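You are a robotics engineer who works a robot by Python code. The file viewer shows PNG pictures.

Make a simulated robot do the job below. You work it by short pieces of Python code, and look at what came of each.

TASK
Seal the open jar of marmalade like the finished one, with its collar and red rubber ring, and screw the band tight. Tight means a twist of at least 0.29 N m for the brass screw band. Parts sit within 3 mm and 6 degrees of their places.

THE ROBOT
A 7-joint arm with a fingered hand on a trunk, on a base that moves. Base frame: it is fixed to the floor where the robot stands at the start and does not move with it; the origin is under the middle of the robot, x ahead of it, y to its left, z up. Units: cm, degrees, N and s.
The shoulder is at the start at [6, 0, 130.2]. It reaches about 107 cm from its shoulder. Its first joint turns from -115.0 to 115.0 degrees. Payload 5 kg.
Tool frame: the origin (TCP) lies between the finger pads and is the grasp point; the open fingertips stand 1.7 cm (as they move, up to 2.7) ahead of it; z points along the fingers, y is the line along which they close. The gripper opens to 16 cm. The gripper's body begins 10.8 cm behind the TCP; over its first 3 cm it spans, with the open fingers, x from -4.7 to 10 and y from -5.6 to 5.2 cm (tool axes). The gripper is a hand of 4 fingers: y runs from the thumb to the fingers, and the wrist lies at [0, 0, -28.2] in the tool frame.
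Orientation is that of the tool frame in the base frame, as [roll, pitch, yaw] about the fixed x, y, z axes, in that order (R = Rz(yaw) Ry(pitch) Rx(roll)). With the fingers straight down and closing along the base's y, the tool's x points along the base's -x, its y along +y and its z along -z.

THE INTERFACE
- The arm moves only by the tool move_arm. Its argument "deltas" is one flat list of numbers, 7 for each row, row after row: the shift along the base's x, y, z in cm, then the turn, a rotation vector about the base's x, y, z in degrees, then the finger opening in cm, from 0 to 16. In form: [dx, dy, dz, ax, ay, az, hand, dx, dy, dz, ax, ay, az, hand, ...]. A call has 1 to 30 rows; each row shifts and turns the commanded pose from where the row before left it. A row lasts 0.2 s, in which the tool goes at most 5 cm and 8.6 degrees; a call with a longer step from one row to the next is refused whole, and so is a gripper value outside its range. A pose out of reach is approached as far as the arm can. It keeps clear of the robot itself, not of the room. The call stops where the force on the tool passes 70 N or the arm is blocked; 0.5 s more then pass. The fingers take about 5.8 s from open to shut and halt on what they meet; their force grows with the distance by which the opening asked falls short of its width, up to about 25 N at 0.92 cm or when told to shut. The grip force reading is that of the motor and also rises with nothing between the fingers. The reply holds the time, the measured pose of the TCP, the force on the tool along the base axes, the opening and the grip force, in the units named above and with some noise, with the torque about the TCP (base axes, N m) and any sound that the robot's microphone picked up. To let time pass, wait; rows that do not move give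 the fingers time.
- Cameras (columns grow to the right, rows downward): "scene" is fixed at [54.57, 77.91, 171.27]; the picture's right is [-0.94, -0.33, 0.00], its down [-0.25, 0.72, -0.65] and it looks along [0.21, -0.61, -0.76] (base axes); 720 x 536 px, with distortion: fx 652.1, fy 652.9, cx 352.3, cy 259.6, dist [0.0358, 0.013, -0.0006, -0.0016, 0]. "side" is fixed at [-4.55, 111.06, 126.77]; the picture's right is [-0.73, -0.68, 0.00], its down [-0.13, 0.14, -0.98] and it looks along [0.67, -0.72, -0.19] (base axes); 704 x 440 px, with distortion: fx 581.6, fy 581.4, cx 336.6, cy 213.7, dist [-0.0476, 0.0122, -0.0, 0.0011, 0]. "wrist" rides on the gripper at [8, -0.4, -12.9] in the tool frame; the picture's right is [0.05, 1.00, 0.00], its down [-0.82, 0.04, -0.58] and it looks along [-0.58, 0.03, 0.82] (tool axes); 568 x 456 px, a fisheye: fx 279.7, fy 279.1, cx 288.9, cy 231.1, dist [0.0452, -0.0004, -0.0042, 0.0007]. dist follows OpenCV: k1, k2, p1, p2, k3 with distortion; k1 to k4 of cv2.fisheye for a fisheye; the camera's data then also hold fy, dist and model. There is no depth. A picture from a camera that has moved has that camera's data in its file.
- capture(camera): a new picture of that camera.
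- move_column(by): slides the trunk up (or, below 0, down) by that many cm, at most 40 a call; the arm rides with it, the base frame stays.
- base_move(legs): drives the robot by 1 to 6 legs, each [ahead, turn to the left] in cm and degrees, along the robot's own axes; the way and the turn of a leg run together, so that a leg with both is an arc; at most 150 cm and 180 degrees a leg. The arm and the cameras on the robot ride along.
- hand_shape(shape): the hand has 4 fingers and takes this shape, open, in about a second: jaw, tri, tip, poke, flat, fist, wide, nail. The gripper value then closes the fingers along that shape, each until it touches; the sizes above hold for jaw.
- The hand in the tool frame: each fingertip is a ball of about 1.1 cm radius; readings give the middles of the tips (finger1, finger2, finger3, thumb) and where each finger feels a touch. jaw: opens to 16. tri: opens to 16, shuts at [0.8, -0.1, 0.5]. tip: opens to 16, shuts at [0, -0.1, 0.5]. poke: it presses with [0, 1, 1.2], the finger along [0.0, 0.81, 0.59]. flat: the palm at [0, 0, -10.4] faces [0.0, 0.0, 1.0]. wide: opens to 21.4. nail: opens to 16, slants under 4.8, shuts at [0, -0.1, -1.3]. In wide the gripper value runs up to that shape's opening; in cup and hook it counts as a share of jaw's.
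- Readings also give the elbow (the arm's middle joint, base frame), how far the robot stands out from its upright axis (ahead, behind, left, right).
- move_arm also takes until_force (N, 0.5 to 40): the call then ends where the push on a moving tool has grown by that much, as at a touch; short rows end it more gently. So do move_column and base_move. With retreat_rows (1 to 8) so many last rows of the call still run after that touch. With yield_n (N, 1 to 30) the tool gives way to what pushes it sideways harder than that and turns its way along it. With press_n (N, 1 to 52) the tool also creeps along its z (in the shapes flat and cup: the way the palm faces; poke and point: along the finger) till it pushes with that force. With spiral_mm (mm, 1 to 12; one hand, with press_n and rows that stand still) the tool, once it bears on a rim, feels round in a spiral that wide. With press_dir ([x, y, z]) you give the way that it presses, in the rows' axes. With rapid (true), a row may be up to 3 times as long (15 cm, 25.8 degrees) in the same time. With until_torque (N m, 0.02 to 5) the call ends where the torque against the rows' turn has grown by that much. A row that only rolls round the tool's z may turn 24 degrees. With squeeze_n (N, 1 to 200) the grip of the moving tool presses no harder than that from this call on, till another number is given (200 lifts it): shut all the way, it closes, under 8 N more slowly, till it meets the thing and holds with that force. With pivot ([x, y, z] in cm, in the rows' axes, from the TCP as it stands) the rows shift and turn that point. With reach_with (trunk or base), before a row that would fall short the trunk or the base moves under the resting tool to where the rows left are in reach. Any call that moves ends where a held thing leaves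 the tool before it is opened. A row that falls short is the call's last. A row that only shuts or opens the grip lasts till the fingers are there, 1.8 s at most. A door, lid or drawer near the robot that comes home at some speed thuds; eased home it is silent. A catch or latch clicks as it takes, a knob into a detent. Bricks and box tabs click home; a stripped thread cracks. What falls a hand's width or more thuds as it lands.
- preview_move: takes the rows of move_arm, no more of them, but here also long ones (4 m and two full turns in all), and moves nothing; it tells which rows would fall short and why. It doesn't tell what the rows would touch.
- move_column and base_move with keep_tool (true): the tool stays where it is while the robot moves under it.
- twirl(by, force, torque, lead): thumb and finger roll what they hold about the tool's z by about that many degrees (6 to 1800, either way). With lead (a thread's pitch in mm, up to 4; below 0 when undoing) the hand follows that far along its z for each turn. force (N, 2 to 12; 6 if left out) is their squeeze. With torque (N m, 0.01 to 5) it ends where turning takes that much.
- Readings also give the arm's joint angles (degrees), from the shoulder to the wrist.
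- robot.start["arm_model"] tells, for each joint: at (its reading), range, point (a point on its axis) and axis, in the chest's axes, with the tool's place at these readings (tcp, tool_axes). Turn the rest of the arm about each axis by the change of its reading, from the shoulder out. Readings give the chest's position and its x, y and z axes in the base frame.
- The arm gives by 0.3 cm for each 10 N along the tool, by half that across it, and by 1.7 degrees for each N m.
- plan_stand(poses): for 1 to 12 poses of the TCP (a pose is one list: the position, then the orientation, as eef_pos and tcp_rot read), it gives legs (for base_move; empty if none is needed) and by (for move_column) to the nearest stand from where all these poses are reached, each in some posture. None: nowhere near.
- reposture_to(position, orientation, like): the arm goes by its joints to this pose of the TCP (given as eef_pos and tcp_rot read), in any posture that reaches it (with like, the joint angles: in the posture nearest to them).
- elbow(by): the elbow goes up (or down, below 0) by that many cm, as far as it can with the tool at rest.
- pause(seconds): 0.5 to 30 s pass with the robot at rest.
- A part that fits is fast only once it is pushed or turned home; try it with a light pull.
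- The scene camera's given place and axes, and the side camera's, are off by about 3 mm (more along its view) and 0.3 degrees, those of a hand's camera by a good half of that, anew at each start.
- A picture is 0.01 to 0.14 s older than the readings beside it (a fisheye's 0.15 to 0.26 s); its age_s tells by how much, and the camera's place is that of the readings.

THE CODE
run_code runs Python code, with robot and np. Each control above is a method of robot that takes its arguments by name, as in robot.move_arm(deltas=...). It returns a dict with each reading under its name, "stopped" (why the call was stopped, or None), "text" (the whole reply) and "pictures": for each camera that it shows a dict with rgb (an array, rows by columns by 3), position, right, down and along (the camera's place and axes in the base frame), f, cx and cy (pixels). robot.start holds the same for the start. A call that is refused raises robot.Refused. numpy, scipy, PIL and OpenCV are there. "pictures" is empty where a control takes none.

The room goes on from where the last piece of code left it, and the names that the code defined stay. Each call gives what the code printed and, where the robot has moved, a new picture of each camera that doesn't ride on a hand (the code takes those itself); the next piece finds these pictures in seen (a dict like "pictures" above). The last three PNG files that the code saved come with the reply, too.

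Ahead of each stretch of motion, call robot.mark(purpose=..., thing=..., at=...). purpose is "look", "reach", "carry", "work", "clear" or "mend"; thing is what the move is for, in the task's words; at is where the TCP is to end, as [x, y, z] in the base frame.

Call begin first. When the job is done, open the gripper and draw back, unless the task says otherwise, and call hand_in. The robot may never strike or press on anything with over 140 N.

Request:
begin()

```text
The code runs in /workdir/runs/start0.
clock: 0.0
eef_pos: [38.86, -33.82, 104.75]
tcp_rot: [-180.0, 0.0, -180.0]
contact_force: [0.2, -0.6, -0.7]
ft_torque: [0.02, 0.01, -0.02]
finger_gap: 15.99
grip_force: 0.1
shape: jaw
fingertips: [[2.99, 9.03, 0.73], [0.04, 8.98, 0.73], [-3.01, 8.95, 0.67], [0.03, -9.18, 0.4]]
joint angles: [51.8, 27.5, 7.0, 117.5, -16.2, 41.1, -141.7]
elbow: [19.7, -16.43, 162.71]
trunk travel left (down, up): [-91.1, 7.9]
robot x, y, heading: [0.05, -0.35, 0.1]
stands out: [45.6, 30.2, 34.5, 44.6]
chest position: [-0.02, -0.05, 130.12]
chest axes: [[1.0, 0.0, 0.0], [0.0, 1.0, 0.0001], [0.0, -0.0001, 1.0]]
at 0 s; pictures: scene, side
```

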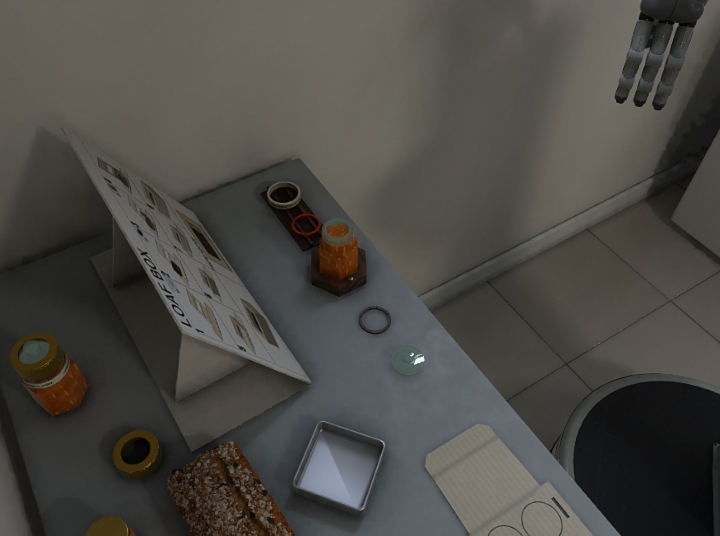

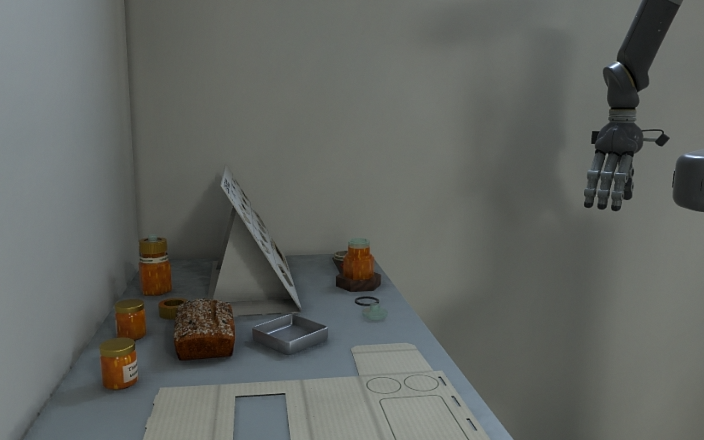

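```python
import cv2, json
from PIL import Image
print(robot.start.keys())
print(robot.start['text'])
print(robot.start['arm_model'])
P=robot.start['pictures']
for k,v in P.items():
    print(k,{a:b for a,b in v.items() if a!='rgb'})
def crop(pic,box,s,name,gain=1.0):
    im=pic['rgb'] if isinstance(pic,dict) else pic
    x0,y0,x1,y1=box
    c=im[y0:y1,x0:x1].astype(np.float32)
    c=cv2.resize(c,None,fx=s,fy=s,interpolation=cv2.INTER_CUBIC)
    c=np.clip(c*gain,0,255).astype(np.uint8)
    Image.fromarray(c).save(name)
    return c
def avg(cam,n=8):
    ps=[robot.capture(camera=cam)['pictures'][cam] for i in range(n)]
    p=dict(ps[-1]); p['rgb']=np.mean([q['rgb'].astype(np.float32) for q in ps],0)
    return p
S=avg('scene',10); D=avg('side',10)
crop(S,(240,160,450,390),5,'a.png',1.7)
crop(S,(0,310,200,536),5,'b.png',1.7)
crop(D,(90,220,410,400),4,'c.png',1.7)
```

```text
dict_keys(['stopped', 'text', 'clock', 'eef_pos', 'tcp_rot', 'contact_force', 'ft_torque', 'finger_gap', 'grip_force', 'shape', 'fingertips', 'joint angles', 'elbow', 'trunk travel left (down, up)', 'robot x, y, heading', 'stands out', 'chest position', 'chest axes', 'pictures', 'arm_model'])
clock: 0.0
eef_pos: [38.86, -33.82, 104.75]
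tcp_rot: [-180.0, 0.0, -180.0]
contact_force: [0.2, -0.6, -0.7]
ft_torque: [0.02, 0.01, -0.02]
finger_gap: 15.99
grip_force: 0.1
shape: jaw
fingertips: [[2.99, 9.03, 0.73], [0.04, 8.98, 0.73], [-3.01, 8.95, 0.67], [0.03, -9.18, 0.4]]
joint angles: [51.8, 27.5, 7.0, 117.5, -16.2, 41.1, -141.7]
elbow: [19.7, -16.43, 162.71]
trunk travel left (down, up): [-91.1, 7.9]
robot x, y, heading: [0.05, -0.35, 0.1]
stands out: [45.6, 30.2, 34.5, 44.6]
chest position: [-0.02, -0.05, 130.12]
chest axes: [[1.0, 0.0, 0.0], [0.0, 1.0, 0.0001], [0.0, -0.0001, 1.0]]
{'at': [51.83, 27.47, 6.96, 117.48, -16.15, 41.05, -141.73], 'range': [[-112.0, 112.0], [-18.0, 155.0], [-147.0, 147.0], [2.0, 147.0], [-164.0, 164.0], [-164.0, 164.0], [-172.0, 172.0]], 'point': [[6.0, 0.01, -9.99], [6.0, 0.01, 0.01], [9.3, -4.2, 10.31], [19.55, -16.46, 32.53], [27.2, -23.65, 24.54], [38.85, -33.82, 2.74], [38.86, -33.82, -4.26]], 'axis': [[0.0, -0.0001, -1.0], [0.7862, 0.618, 0.0], [0.285, -0.3625, 0.8873], [0.7139, 0.698, 0.0559], [0.4359, -0.3806, -0.8155], [0.6798, 0.5363, -0.5002], [0.0001, -0.0002, -1.0]], 'slides': [False, False, False, False, False, False, False], 'tcp': [38.86, -33.83, -25.43], 'tool_axes': [[-1.0, -0.0001, -0.0001], [-0.0001, 1.0, -0.0002], [0.0001, -0.0002, -1.0]]}
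scene {'position': array([ 54.57,  77.91, 171.27]), 'right': array([-0.9438, -0.3305,  0.    ]), 'down': array([-0.2516,  0.7185, -0.6484]), 'along': array([ 0.2143, -0.612 , -0.7613]), 'f': 652.1, 'cx': 352.3, 'cy': 259.6, 'fy': 652.9, 'dist': array([ 0.0358,  0.013 , -0.0006, -0.0016,  0.    ]), 'model': 'radial', 'age_s': 0.055}
wrist {'position': array([ 30.91, -34.34, 117.61]), 'right': array([-5.060e-02,  9.988e-01, -1.000e-04]), 'down': array([0.8156, 0.0414, 0.5772]), 'along': array([ 0.5764,  0.0291, -0.8166]), 'f': 279.7, 'cx': 288.9, 'cy': 231.1, 'fy': 279.1, 'dist': array([ 0.0452, -0.0004, -0.0042,  0.0007]), 'model': 'fisheye', 'age_s': 0.194}
side {'position': array([ -4.55, 111.06, 126.77]), 'right': array([-0.7326, -0.6806,  0.    ]), 'down': array([-0.1286,  0.1384, -0.982 ]), 'along': array([ 0.6684, -0.7194, -0.1889]), 'f': 581.6, 'cx': 336.6, 'cy': 213.7, 'fy': 581.4, 'dist': array([-0.0476,  0.0122, -0.    ,  0.0011,  0.    ]), 'model': 'radial', 'age_s': 0.047}
at 0 s; pictures: a.png, b.png, c.png
```

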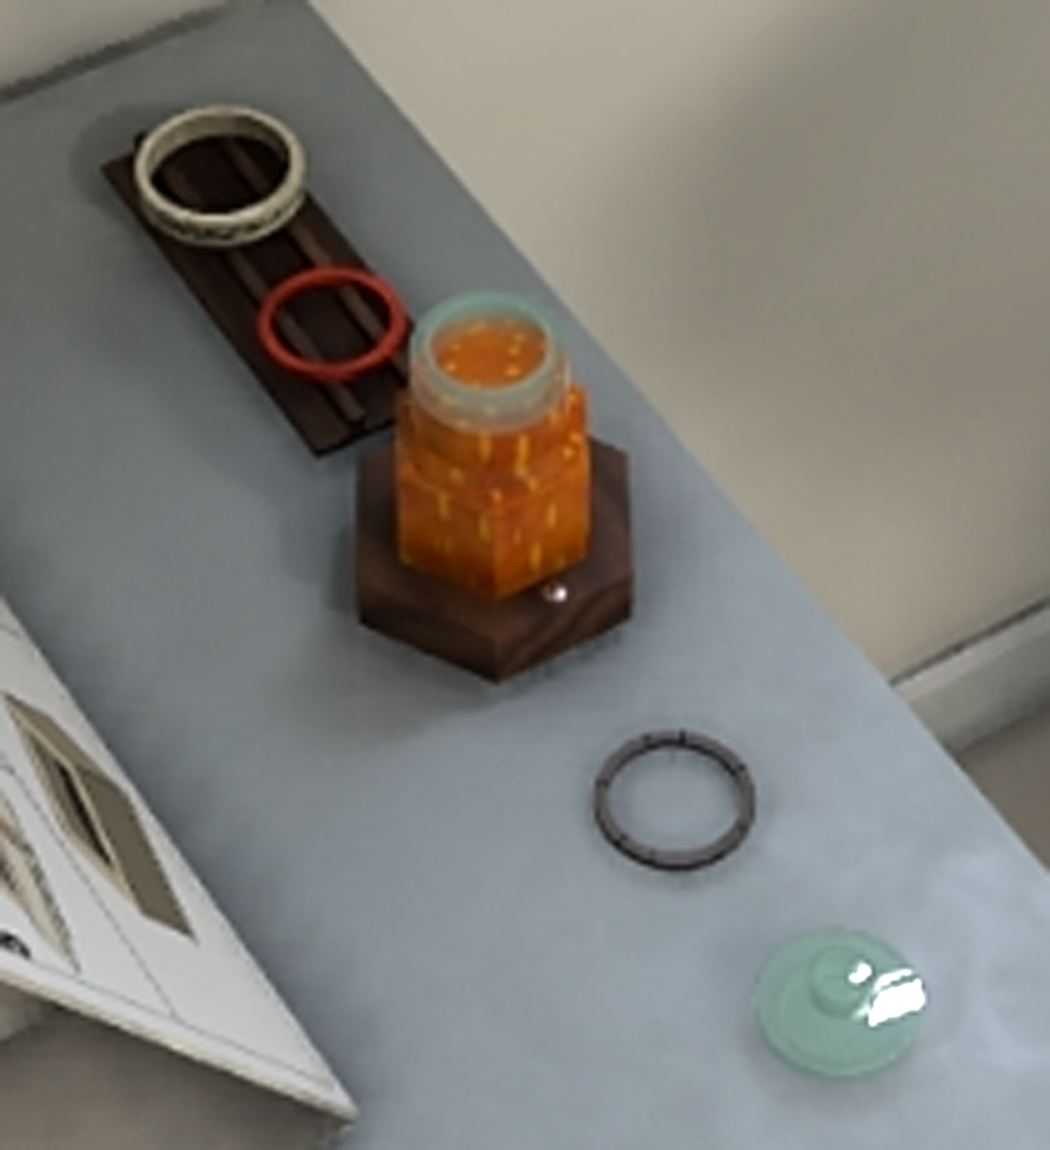

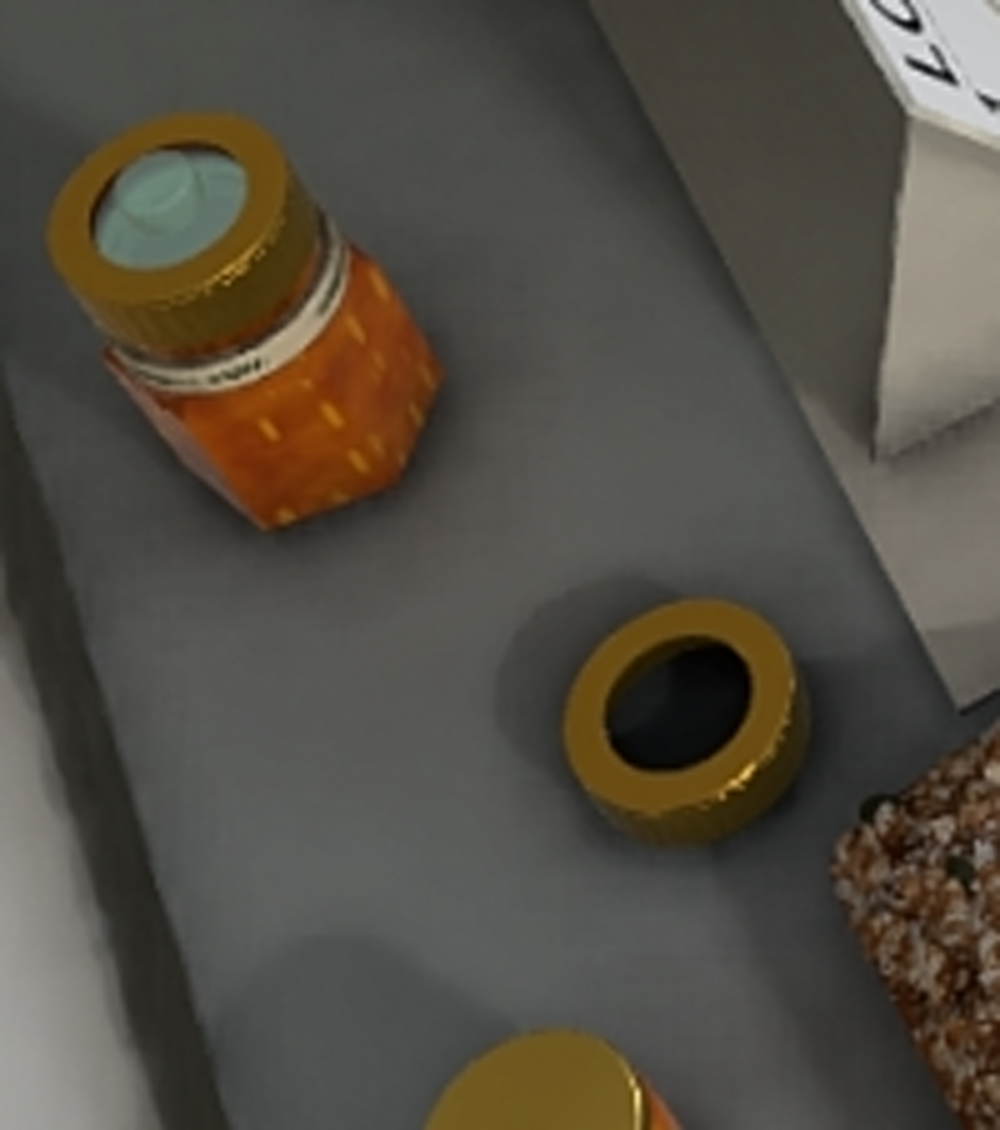

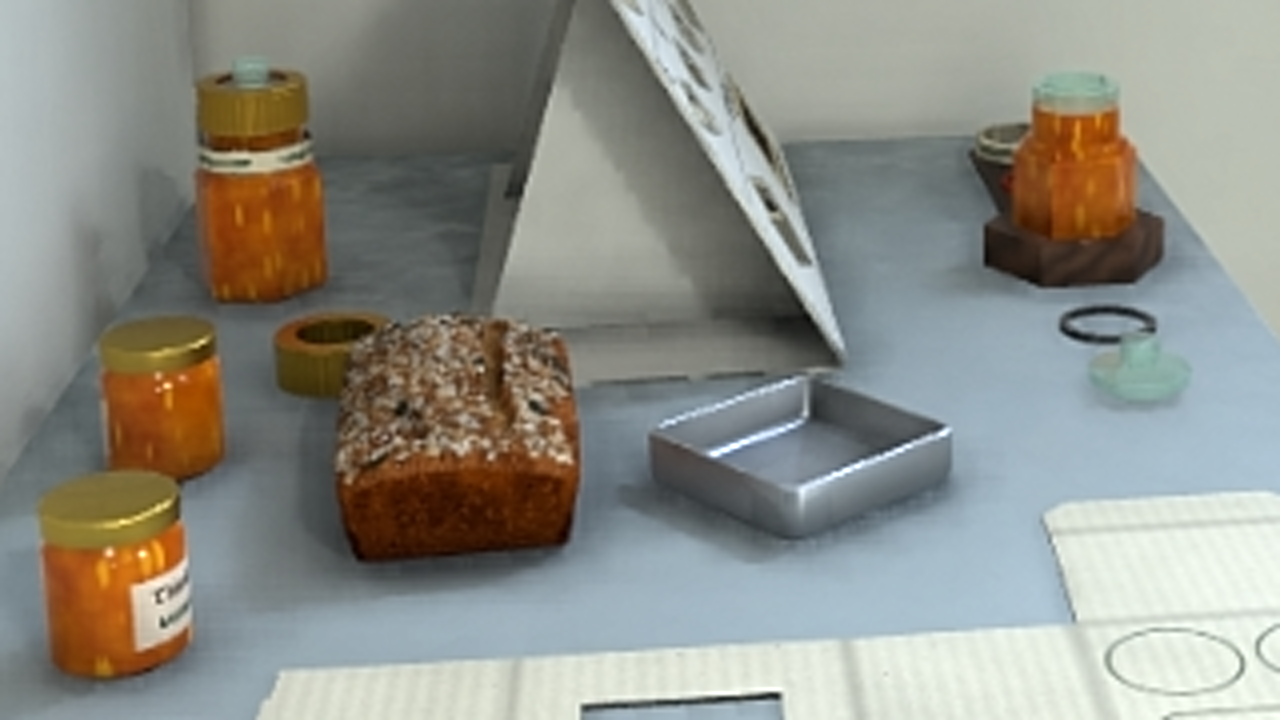

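```python
W=avg('wrist',6)
crop(W,(0,0,568,456),2,'a.png',1.5)
S=avg('scene',24); D=avg('side',24)
a=crop(D,(125,225,195,325),10,'b.png',1.8)
b=crop(D,(325,225,395,325),10,'c.png',1.8)
Image.fromarray(np.hstack([a,b])).save('b.png')
crop(S,(252,170,372,300),9,'c.png',1.8)
```

```text
at 0 s; pictures: a.png, b.png, c.png
```

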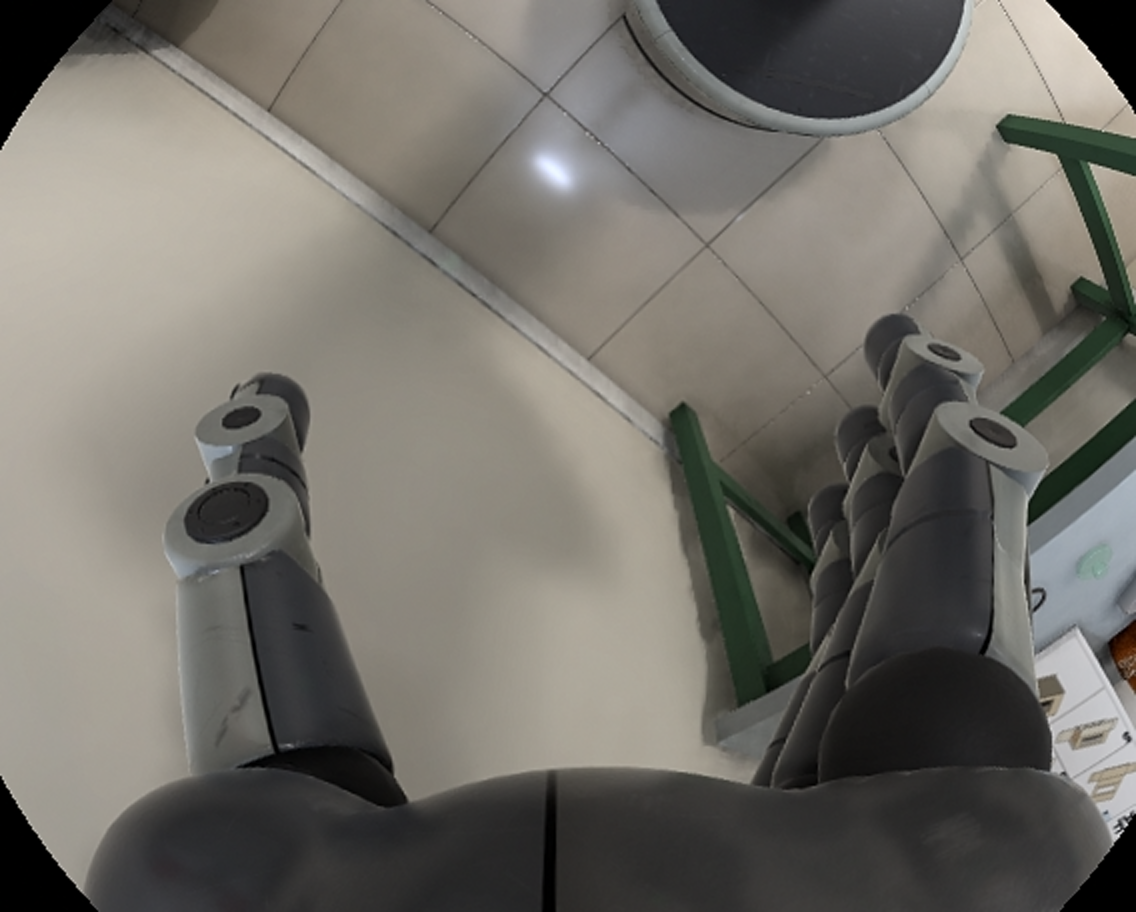

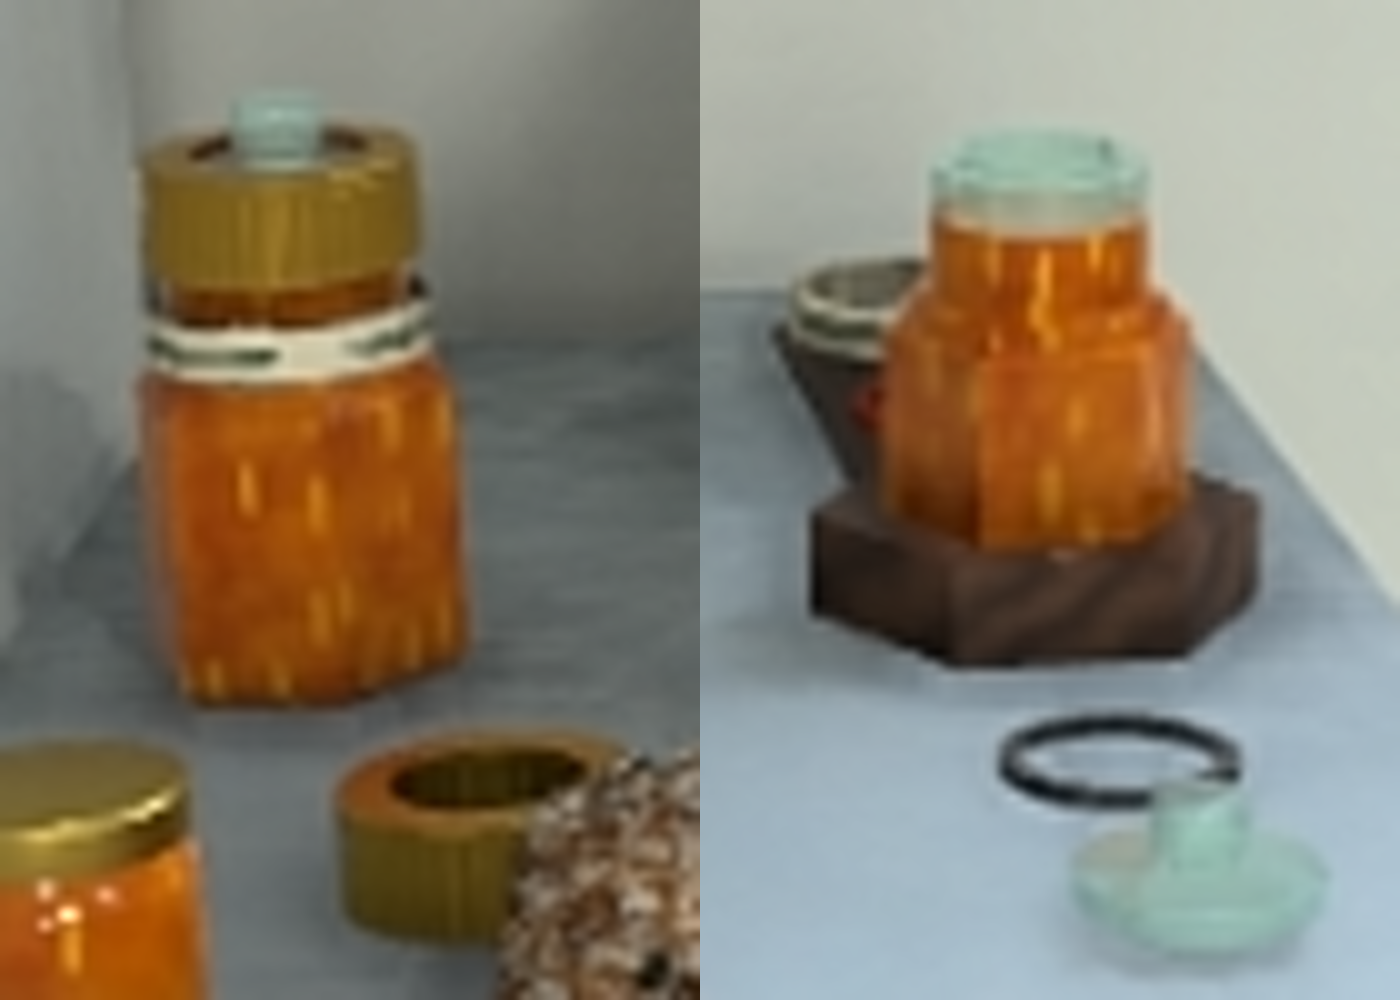

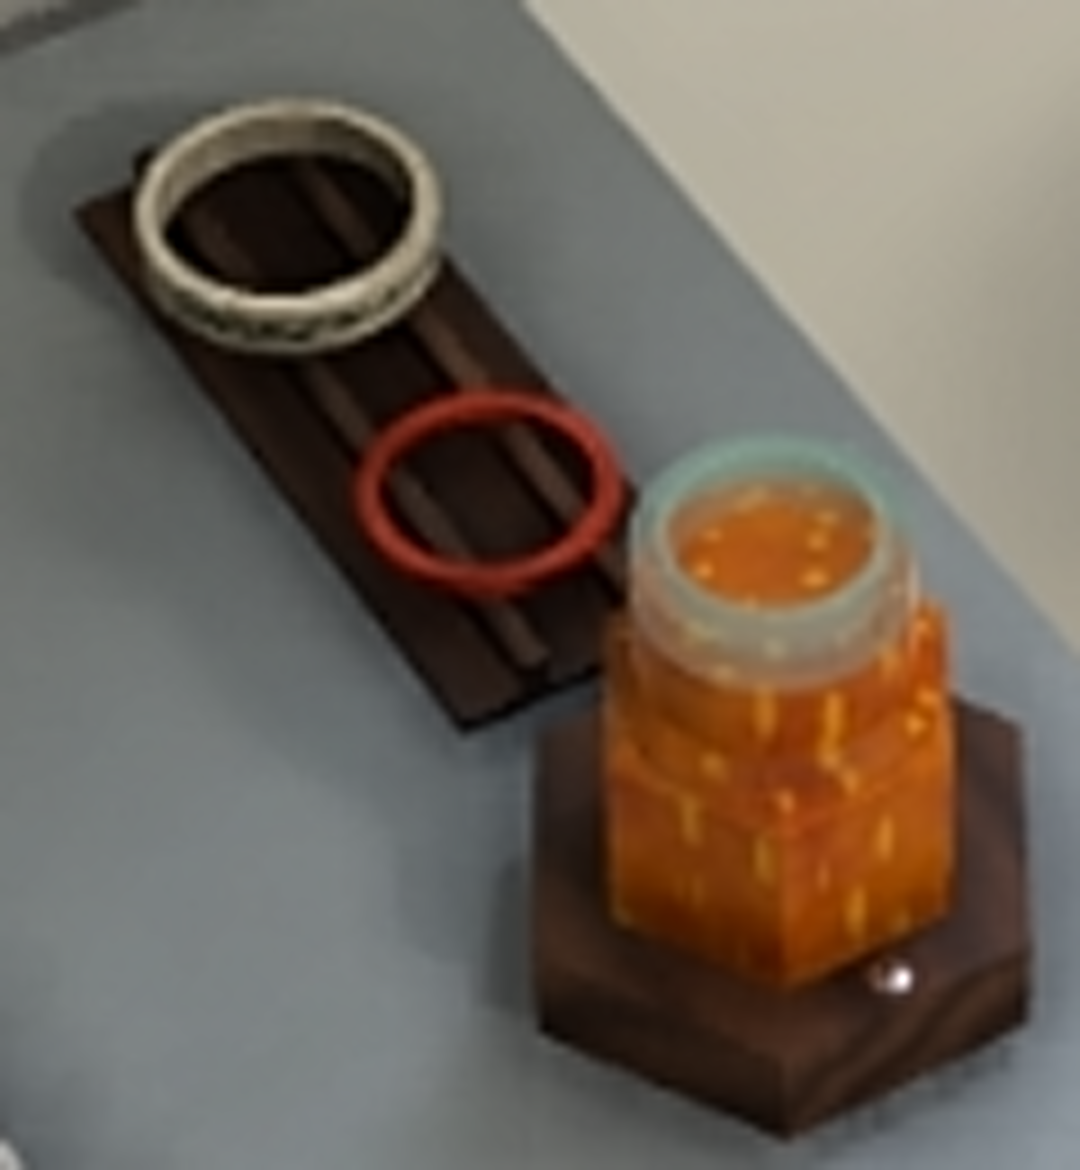

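```python
from scipy.spatial.transform import Rotation as Rot
from scipy.optimize import least_squares
np.set_printoptions(precision=3,suppress=True,linewidth=150)
def camR(p):
    M=np.array([p['right'],p['down'],p['along']],float)
    u,s,vt=np.linalg.svd(M); return u@vt
def Kof(p): return np.array([[p['f'],0,p['cx']],[0,p['fy'],p['cy']],[0,0,1.]])
def proj(p,X):
    X=np.atleast_2d(np.array(X,float)); Xc=(X-p['position'])@camR(p).T
    if p['model']=='fisheye':
        r=np.hypot(Xc[:,0],Xc[:,1]); th=np.arctan2(r,Xc[:,2]); k=p['dist']
        td=th*(1+k[0]*th**2+k[1]*th**4+k[2]*th**6+k[3]*th**8)
        s=td/np.maximum(r,1e-9)
        return np.c_[p['f']*Xc[:,0]*s+p['cx'],p['fy']*Xc[:,1]*s+p['cy']]
    return cv2.projectPoints(Xc.reshape(-1,1,3),np.zeros(3),np.zeros(3),Kof(p),np.array(p['dist'],float))[0].reshape(-1,2)
def rays(p,uv):
    uv=np.array(uv,float).reshape(-1,1,2)
    if p['model']=='fisheye':
        x=(uv[:,0,0]-p['cx'])/p['f']; y=(uv[:,0,1]-p['cy'])/p['fy']; td=np.hypot(x,y); th=td.copy(); k=p['dist']
        for i in range(30): th=td/(1+k[0]*th**2+k[1]*th**4+k[2]*th**6+k[3]*th**8)
        s=np.sin(th)/np.maximum(td,1e-9); d=np.c_[x*s,y*s,np.cos(th)]
    else:
        n=cv2.undistortPoints(uv,Kof(p),np.array(p['dist'],float)).reshape(-1,2)
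        d=np.c_[n,np.ones(len(n))]
    d=d@camR(p); return d/np.linalg.norm(d,axis=1,keepdims=True)
def onz(p,uv,z):
    d=rays(p,uv); t=(z-p['position'][2])/d[:,2]; return np.squeeze(p['position']+d*t[:,None])
def tri(*obs):
    A=np.zeros((3,3));b=np.zeros(3)
    for p,uv in obs:
        d=rays(p,uv)[0]; M=np.eye(3)-np.outer(d,d); A+=M; b+=M@p['position']
    X=np.linalg.solve(A,b)
    return X,[np.round(proj(p,X)[0]-uv,2) for p,uv in obs]
def px(box,s,x,y): return np.array([box[0]+(x+.5)/s-.5,box[1]+(y+.5)/s-.5])
Sa=lambda x,y:px((240,160),5,x,y); Sb=lambda x,y:px((0,310),5,x,y); Sc=lambda x,y:px((252,170),9,x,y)
Da=lambda x,y:px((125,225),10,x,y); Db=lambda x,y:px((325,225),10,x-700,y); Dc=lambda x,y:px((90,220),4,x,y)
print('jar top',tri((S,Sc(772,530)),(D,Db(1040,162))))
print('dark ring',tri((S,Sa(675,800)),(D,Db(1120,760))))
print('lid knob top',tri((S,Sa(843,972)),(D,Db(1201,797))))
print('lid disk',tri((S,Sa(840,1002)),(D,Db(1201,875))))
print('band top',tri((S,Sb(680,705)),(D,Da(490,778))))
print('fin band top',tri((S,Sb(170,207)),(D,Da(278,152))))
print('fin knob top',tri((S,Sb(155,180)),(D,Da(276,103))))
print('holder corner bottom',tri((S,Sc(790,1138)),(D,Db(955,668))))
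print('holder corner top',tri((S,Sc(790,1055)),(D,Db(950,568))))
print('sign corner',tri((S,Sa(355,1115)),(D,Dc(845,360))))
print('sign top',tri((S,(64,130)),(D,(226,165))))
print('table corner',tri((S,(298,157)),(D,(371,254))))
print('collar top',tri((S,Sc(289,203)),(D,Db(915,295))))
```

```text
jar top (array([80.46 , 11.789, 95.382]), [array([-1.27,  0.85]), array([ 0.98, -0.39])])
dark ring (array([71.384, 19.599, 85.069]), [array([-1.16,  0.79]), array([ 0.98, -0.37])])
lid knob top (array([64.223, 25.637, 87.587]), [array([-1.43,  0.97]), array([ 1.22, -0.47])])
lid disk (array([64.189, 25.662, 85.969]), [array([-1.34,  0.91]), array([ 1.16, -0.44])])
band top (array([94.629, 52.084, 87.367]), [array([-1.55,  1.1 ]), array([ 1.17, -0.14])])
fin band top (array([110.183,  47.267,  96.889]), [array([-1.6 ,  0.94]), array([ 1.01, -0.07])])
fin knob top (array([110.274,  47.165,  97.973]), [array([-1.79,  1.04]), array([ 1.12, -0.08])])
holder corner bottom (array([78.443, 16.908, 84.877]), [array([-1.33,  0.9 ]), array([ 1.11, -0.4 ])])
holder corner top (array([78.485, 16.914, 87.259]), [array([-1.82,  1.24]), array([ 1.5 , -0.55])])
sign corner (array([76.75 , 33.868, 85.509]), [array([-1.29,  0.91]), array([ 1.1 , -0.32])])
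sign top (array([119.256,  19.937, 110.692]), [array([-1.14,  0.61]), array([ 0.68, -0.13])])
table corner (array([ 98.673, -14.628,  83.716]), [array([-0.06,  0.04]), array([ 0.05, -0.02])])
collar top (array([95.904, -1.04 , 86.907]), [array([-0.87,  0.58]), array([ 0.68, -0.25])])
at 0 s; pictures: none, as the robot has not moved
```

```python
def ortho(p,z,xr,yr,res,gain=1.6,grid=None):
    # up = +x, left = +y
    xs=np.arange(xr[1],xr[0],-res); ys=np.arange(yr[1],yr[0],-res)
    X,Y=np.meshgrid(xs,ys,indexing='ij')
    uv=proj(p,np.c_[X.ravel(),Y.ravel(),np.full(X.size,z)]).reshape(X.shape+(2,)).astype(np.float32)
    im=cv2.remap(p['rgb'].astype(np.float32),uv[...,0],uv[...,1],cv2.INTER_CUBIC)
    im=np.ascontiguousarray(np.clip(im*gain,0,255).astype(np.uint8))
    if grid:
        ov=im.copy()
        for x in np.arange(np.ceil(xr[0]/grid)*grid,xr[1],grid):
            r=int(round((xr[1]-x)/res)); cv2.line(ov,(0,r),(im.shape[1],r),(0,255,255),1)
        for y in np.arange(np.ceil(yr[0]/grid)*grid,yr[1],grid):
            c=int(round((yr[1]-y)/res)); cv2.line(ov,(c,0),(c,im.shape[0]),(0,255,255),1)
        im=cv2.addWeighted(im,.7,ov,.3,0)
        for x in np.arange(np.ceil(xr[0]/grid)*grid,xr[1],grid):
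            r=int(round((xr[1]-x)/res)); cv2.putText(im,'%g'%x,(0,r-2),0,.4,(255,255,0),1)
        for y in np.arange(np.ceil(yr[0]/grid)*grid,yr[1],grid):
            c=int(round((yr[1]-y)/res)); cv2.putText(im,'%g'%y,(c+2,12),0,.4,(255,255,0),1)
    return im
Image.fromarray(ortho(S,84.8,(15,135),(-25,80),.11,grid=10)).save('a.png')
for uv in [(298,157),(420,300),(500,398),(620,535),(0,268),(200,194),(0,390),(45,535)]: print(uv,onz(S,uv,84.8))
print('wall floor',[onz(S,uv,0) for uv in [(435,308),(600,222),(680,180)]])
print('wall floor wrist',[onz(W,np.array(uv)/2,0) for uv in [(280,100),(440,222),(600,350),(670,425)]])
print('table feet',[onz(W,np.array(uv)/2,0) for uv in [(680,405),(1000,128),(1075,290),(790,520)]])
print('red',onz(S,Sc(492,492),86.3),'collar',onz(S,Sc(289,203),87.2))
```

```text
(298, 157) [ 98.12  -13.499  84.8  ]
(420, 300) [65.439 12.974 84.8  ]
(500, 398) [49.538 26.443 84.8  ]
(620, 535) [31.6   40.482 84.8  ]
(0, 268) [134.793  29.98   84.8  ]
(200, 194) [111.579   2.537  84.8  ]
(0, 390) [119.433  49.267  84.8  ]
(45, 535) [100.449  64.419  84.8  ]
wall floor [array([ 70.643, -49.193,   0.   ]), array([  24.189, -106.136,    0.   ]), array([  -2.063, -138.603,    0.   ])]
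wall floor wrist [array([ 25.484, -96.127,   0.   ]), array([ 53.891, -62.011,   0.   ]), array([ 82.34 , -26.683,   0.   ]), array([101.46 ,  -7.882,   0.   ])]
table feet [array([95.639, -6.215,  0.   ]), array([16.803, 60.196,  0.   ]), array([ 49.976, 101.376,   0.   ]), array([131.466,  32.76 ,   0.   ])]
red [89.037  4.48  86.3  ] collar [95.669 -0.962 87.2  ]
at 0 s; pictures: a.png
```

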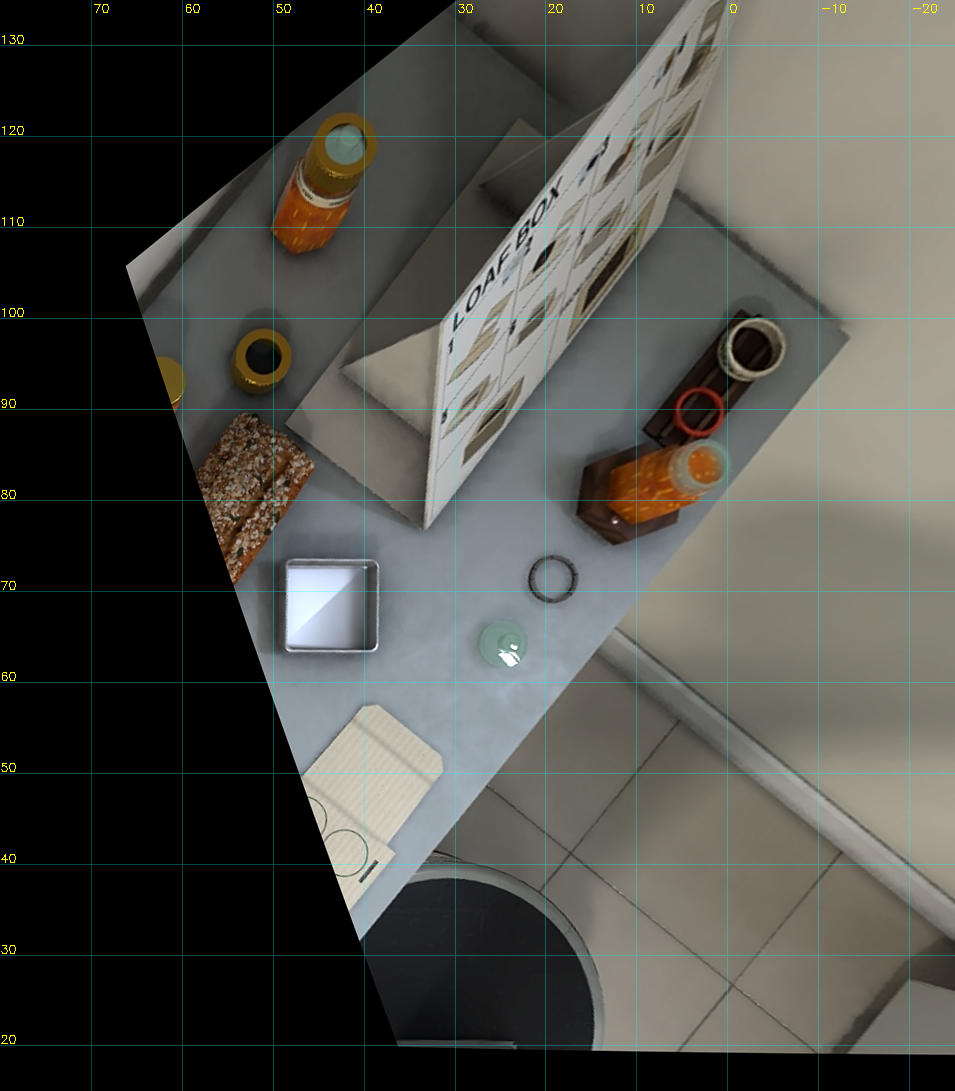

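```python
U=np.array([.776,-.630,0]);U/=np.linalg.norm(U);V=np.array([-U[1],U[0],0])
def uvz(X): X=np.array(X); return np.stack([X@U,X@V,X[...,2]],-1)
X,r=tri((S,(181,332)),(D,(221,184)));print('sign near top',X,uvz(X),r)
print('sign plate',uvz(onz(S,[(192,449),(91,258),(175,401),(310,383)],84.9)))
print('loaf top',uvz(onz(S,[(167,481),(232,442),(200,456)],91)))
X,r=tri((S,(232,443)),(D,(231,304)));print('loaf corner',X,uvz(X),r)
for n,X in dict(band=[94.6,52.1,87.4],fin=[110.2,47.2,97],jar=[80.4,11.8,95.4],lid=[64.2,25.6,87]).items(): print(n,uvz(X))
X,r=tri((S,(107,537)),(D,(129,303)));print('small jar',X,uvz(X),r)
for z in (20,25,30,35):
    a=onz(S,[(556,450),(575,410),(610,383),(660,373),(715,381)],z); b=onz(W,np.array([(635,10),(680,75),(750,120),(830,135),(920,100),(968,20)])/2,z)
    print(z,np.hypot(a[:,0],a[:,1]),np.hypot(b[:,0],b[:,1]))
poses=[[95.7,-1,87,180,0,141],[89,4.5,86.8,180,0,141],[80.4,11.8,104,180,0,141],[80.4,11.8,93,180,0,141],[64.2,25.6,87.5,180,0,141],[94.6,52.1,87,180,0,141],[94.6,52.1,102,180,0,141]]
print(robot.plan_stand(poses=poses))
print(robot.preview_move(deltas=[12,33,6,0,0,-39,10])['text'])
crop(S,(480,330,720,536),4,'a.png',2.0)
crop(D,(544,0,704,240),4,'b.png',1.8)
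crop(S,(60,300,330,536),4,'c.png',2.0)
```

```text
sign near top [ 85.694  46.    111.536] [ 37.536  89.725 111.536] [array([-0.73,  0.47]), array([ 0.48, -0.08])]
sign plate [[38.172 93.336 84.9  ]
 [79.895 94.601 84.9  ]
 [46.377 92.598 84.9  ]
 [38.58  74.396 84.9  ]]
loaf top [[32.728 97.677 91.   ]
 [33.152 88.681 91.   ]
 [33.579 92.941 91.   ]]
loaf corner [82.33  47.267 88.774] [34.126 88.588 88.774] [array([-0.13,  0.09]), array([ 0.1 , -0.02])]
band [ 40.605 100.074  87.4  ]
fin [ 55.805 106.102  97.   ]
jar [54.982 59.836 95.4  ]
lid [33.707 60.339 87.   ]
small jar [90.229 63.636 91.279] [ 29.941 106.275  91.279] [array([-2.51,  1.96]), array([ 1.84, -0.12])]
20 [30.451 31.161 32.585 34.323 36.218] [29.453 29.627 29.761 30.472 31.461 32.671]
25 [31.127 30.619 30.683 31.162 32.219] [30.232 30.446 30.174 30.007 29.498 29.351]
30 [32.032 30.407 29.109 28.213 28.295] [31.024 31.269 30.65  29.699 27.744 26.148]
35 [33.147 30.531 27.92  25.55  24.48 ] [31.827 32.097 31.187 29.551 26.24  23.11 ]
{'stopped': None, 'text': 'legs: [[0.0, 36.9], [37.5, 0.0], [0.0, -36.9]]\nby: 0.0', 'legs': [[0.0, 36.9], [37.5, 0.0], [0.0, -36.9]], 'by': 0.0, 'pictures': {}}
every row is in reach
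fingertips at the last pose, as now bent (base frame): [[54.2, 8.1, 110.1], [56.5, 6.2, 110.1], [58.9, 4.3, 110.1], [45.1, -8.0, 110.4]]
at 0 s; pictures: scene, side, a.png, b.png, c.png
```

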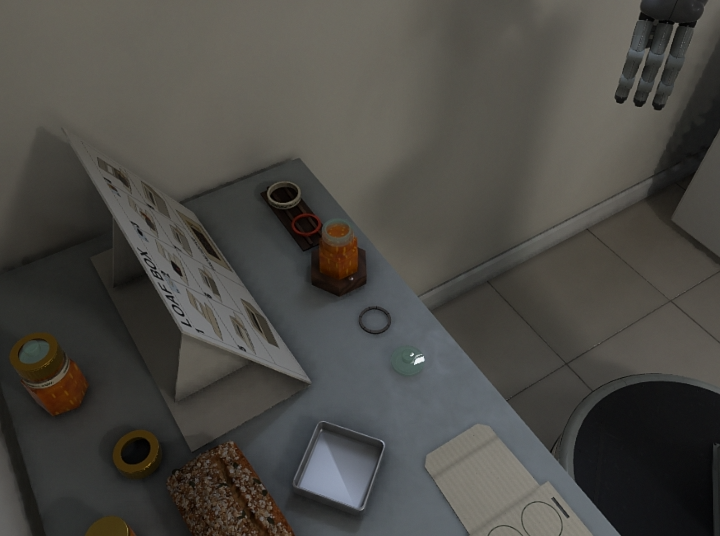

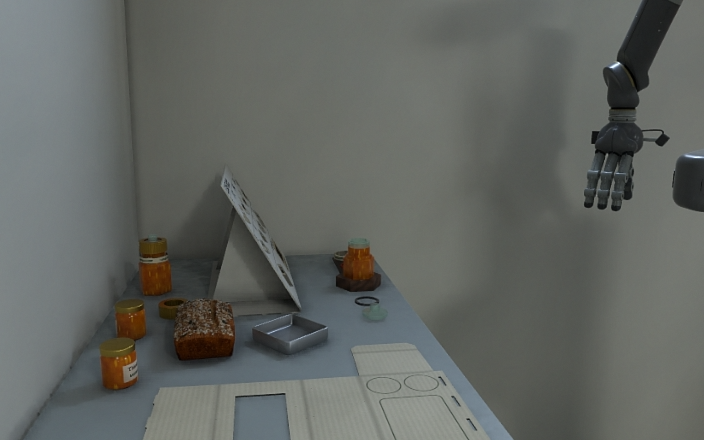

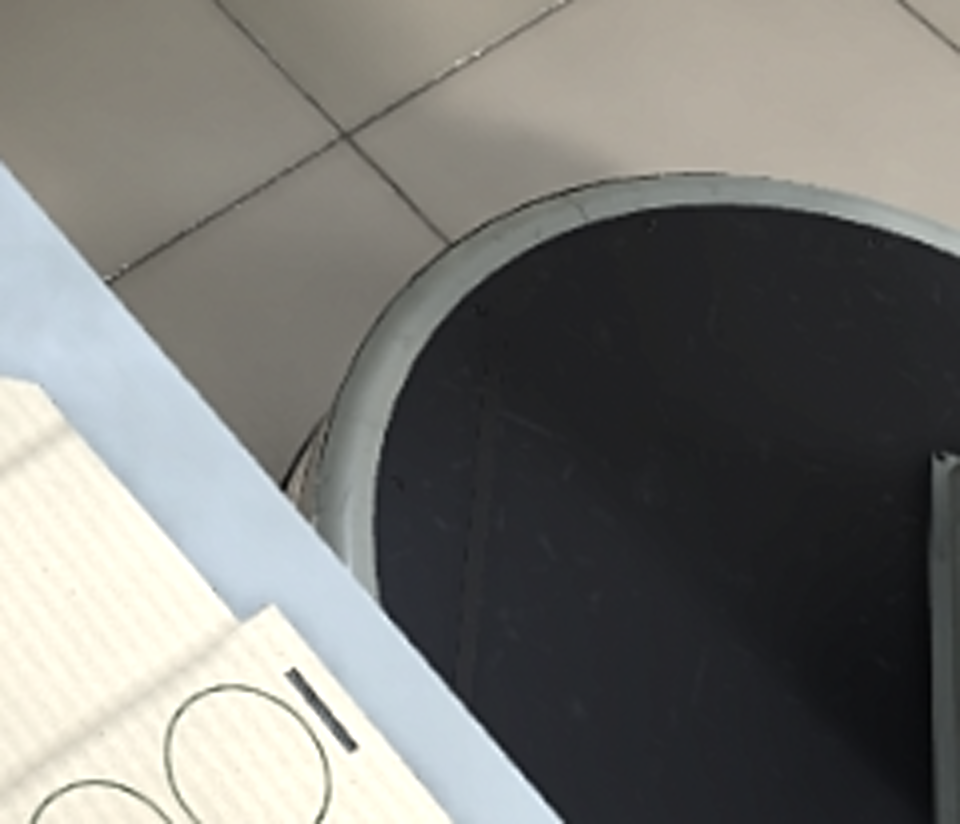

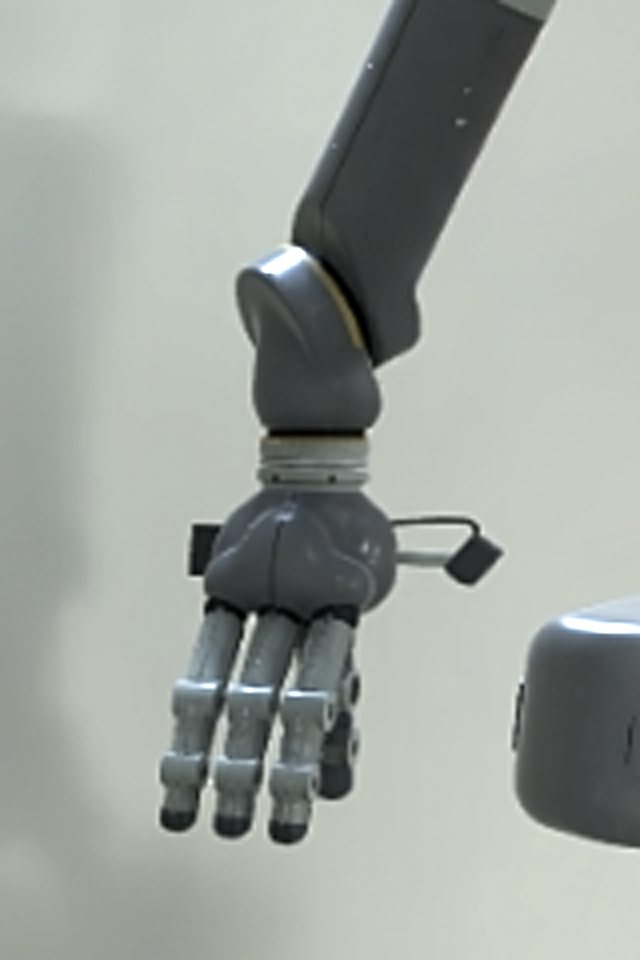

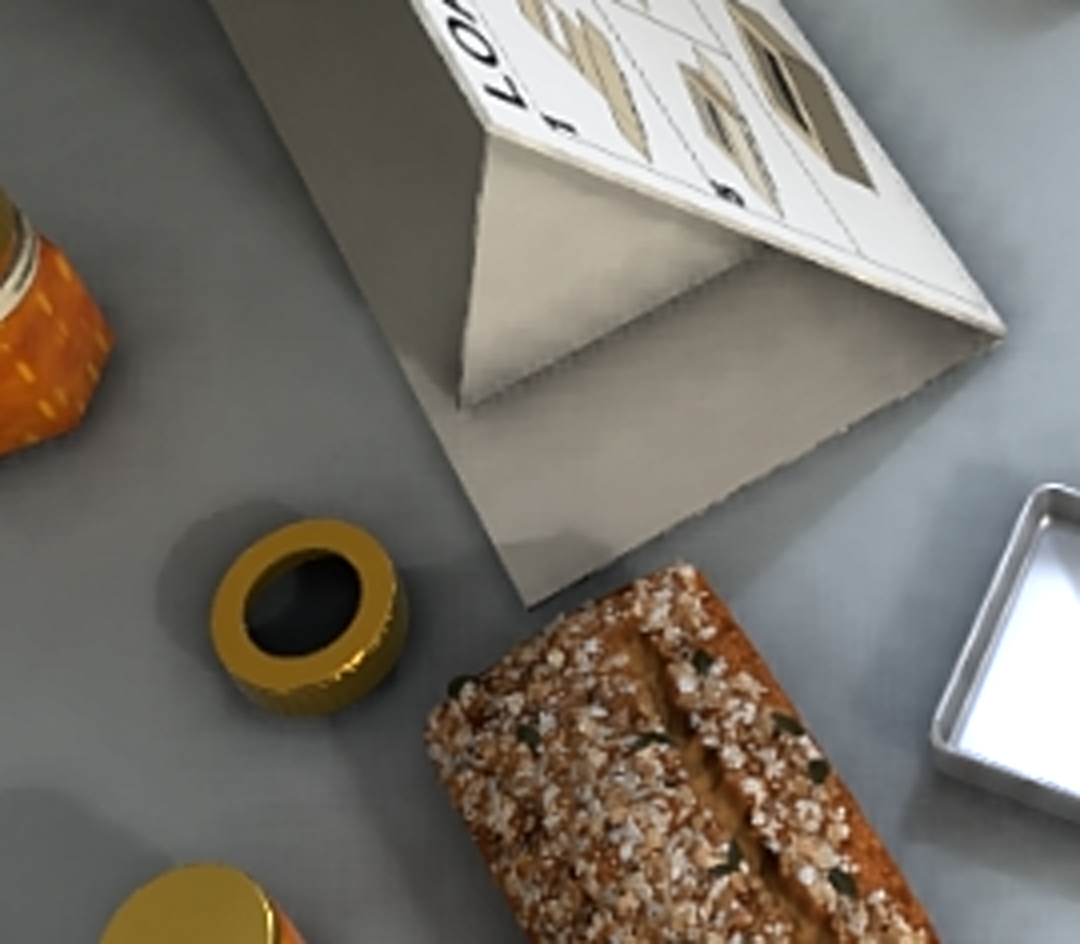

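```python
p0=np.array(robot.start['eef_pos'])
for z in (87,95,103):
  for d in (66,69,71,73,75,77):
    t=np.array([6+d*np.cos(np.radians(35)),d*np.sin(np.radians(35)),z])
    mid=np.array([50,0,112])
    r=robot.preview_move(deltas=list(mid-p0)+[0,0,-39,10]+list(t-mid)+[0,0,0,10])
    print(z,d,r['text'].split('\n')[0][:250])
print(r.keys())
```

```text
87 66 every row is in reach
87 69 every row is in reach
87 71 every row is in reach
87 73 every row is in reach
87 75 every row is in reach
87 77 every row is in reach
95 66 every row is in reach
95 69 every row is in reach
95 71 every row is in reach
95 73 every row is in reach
95 75 every row is in reach
95 77 every row is in reach
103 66 every row is in reach
103 69 every row is in reach
103 71 every row is in reach
103 73 every row is in reach
103 75 every row is in reach
103 77 every row is in reach
dict_keys(['stopped', 'text', 'every row is in reach', 'fingertips at the last pose, as now bent (base frame)', 'pictures'])
at 0 s; pictures: scene, side
```

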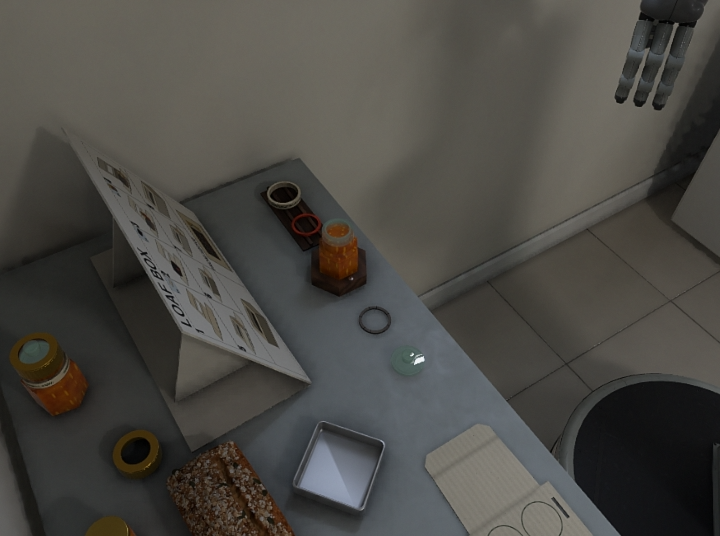

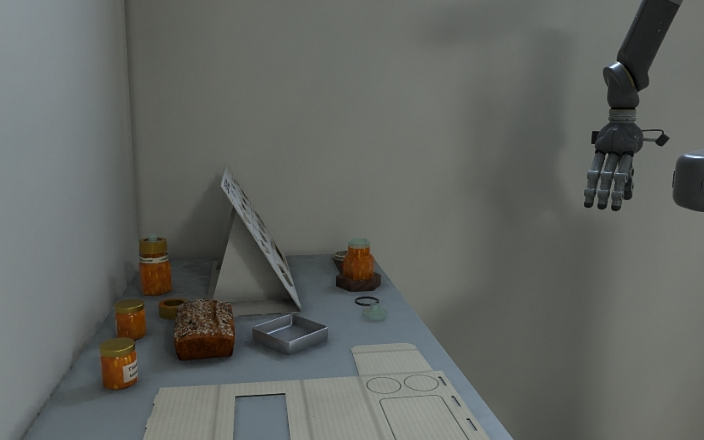

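```python
S0,D0=S,D
robot.mark(purpose='reach',thing='collar',at=[83.1,8.2,104.8])
r=robot.base_move(legs=[[34.5,38]])
print(r['text'])
W1=avg('wrist',12); S1=avg('scene',12); D1=avg('side',12); R1=r
crop(W1,(0,0,568,456),2,'a.png',1.4)
print(robot.capture(camera='wrist')['text'])
```

```text
clock: 2.5
eef_pos: [83.08, 7.72, 104.69]
tcp_rot: [-179.9, -0.1, -142.4]
contact_force: [-0.6, -1.1, 0.1]
ft_torque: [0.0, 0.04, 0.0]
finger_gap: 15.99
grip_force: 0.1
shape: jaw
fingertips: [[2.98, 8.98, 0.66], [0.06, 9.03, 0.62], [-2.94, 9.01, 0.61], [0.03, -9.18, 0.4]]
joint angles: [51.8, 27.5, 7.0, 117.5, -16.2, 41.0, -141.6]
elbow: [57.06, 9.72, 162.59]
trunk travel left (down, up): [-91.1, 7.9]
robot x, y, heading: [31.52, 10.75, 37.5]
stands out: [45.6, 30.2, 34.5, 44.6]
chest position: [31.62, 10.72, 130.26]
chest axes: [[0.7916, 0.611, -0.0005], [-0.611, 0.7916, 0.0001], [0.0004, 0.0003, 1.0]]
taken
at 3 s; pictures: scene, side, a.png
```

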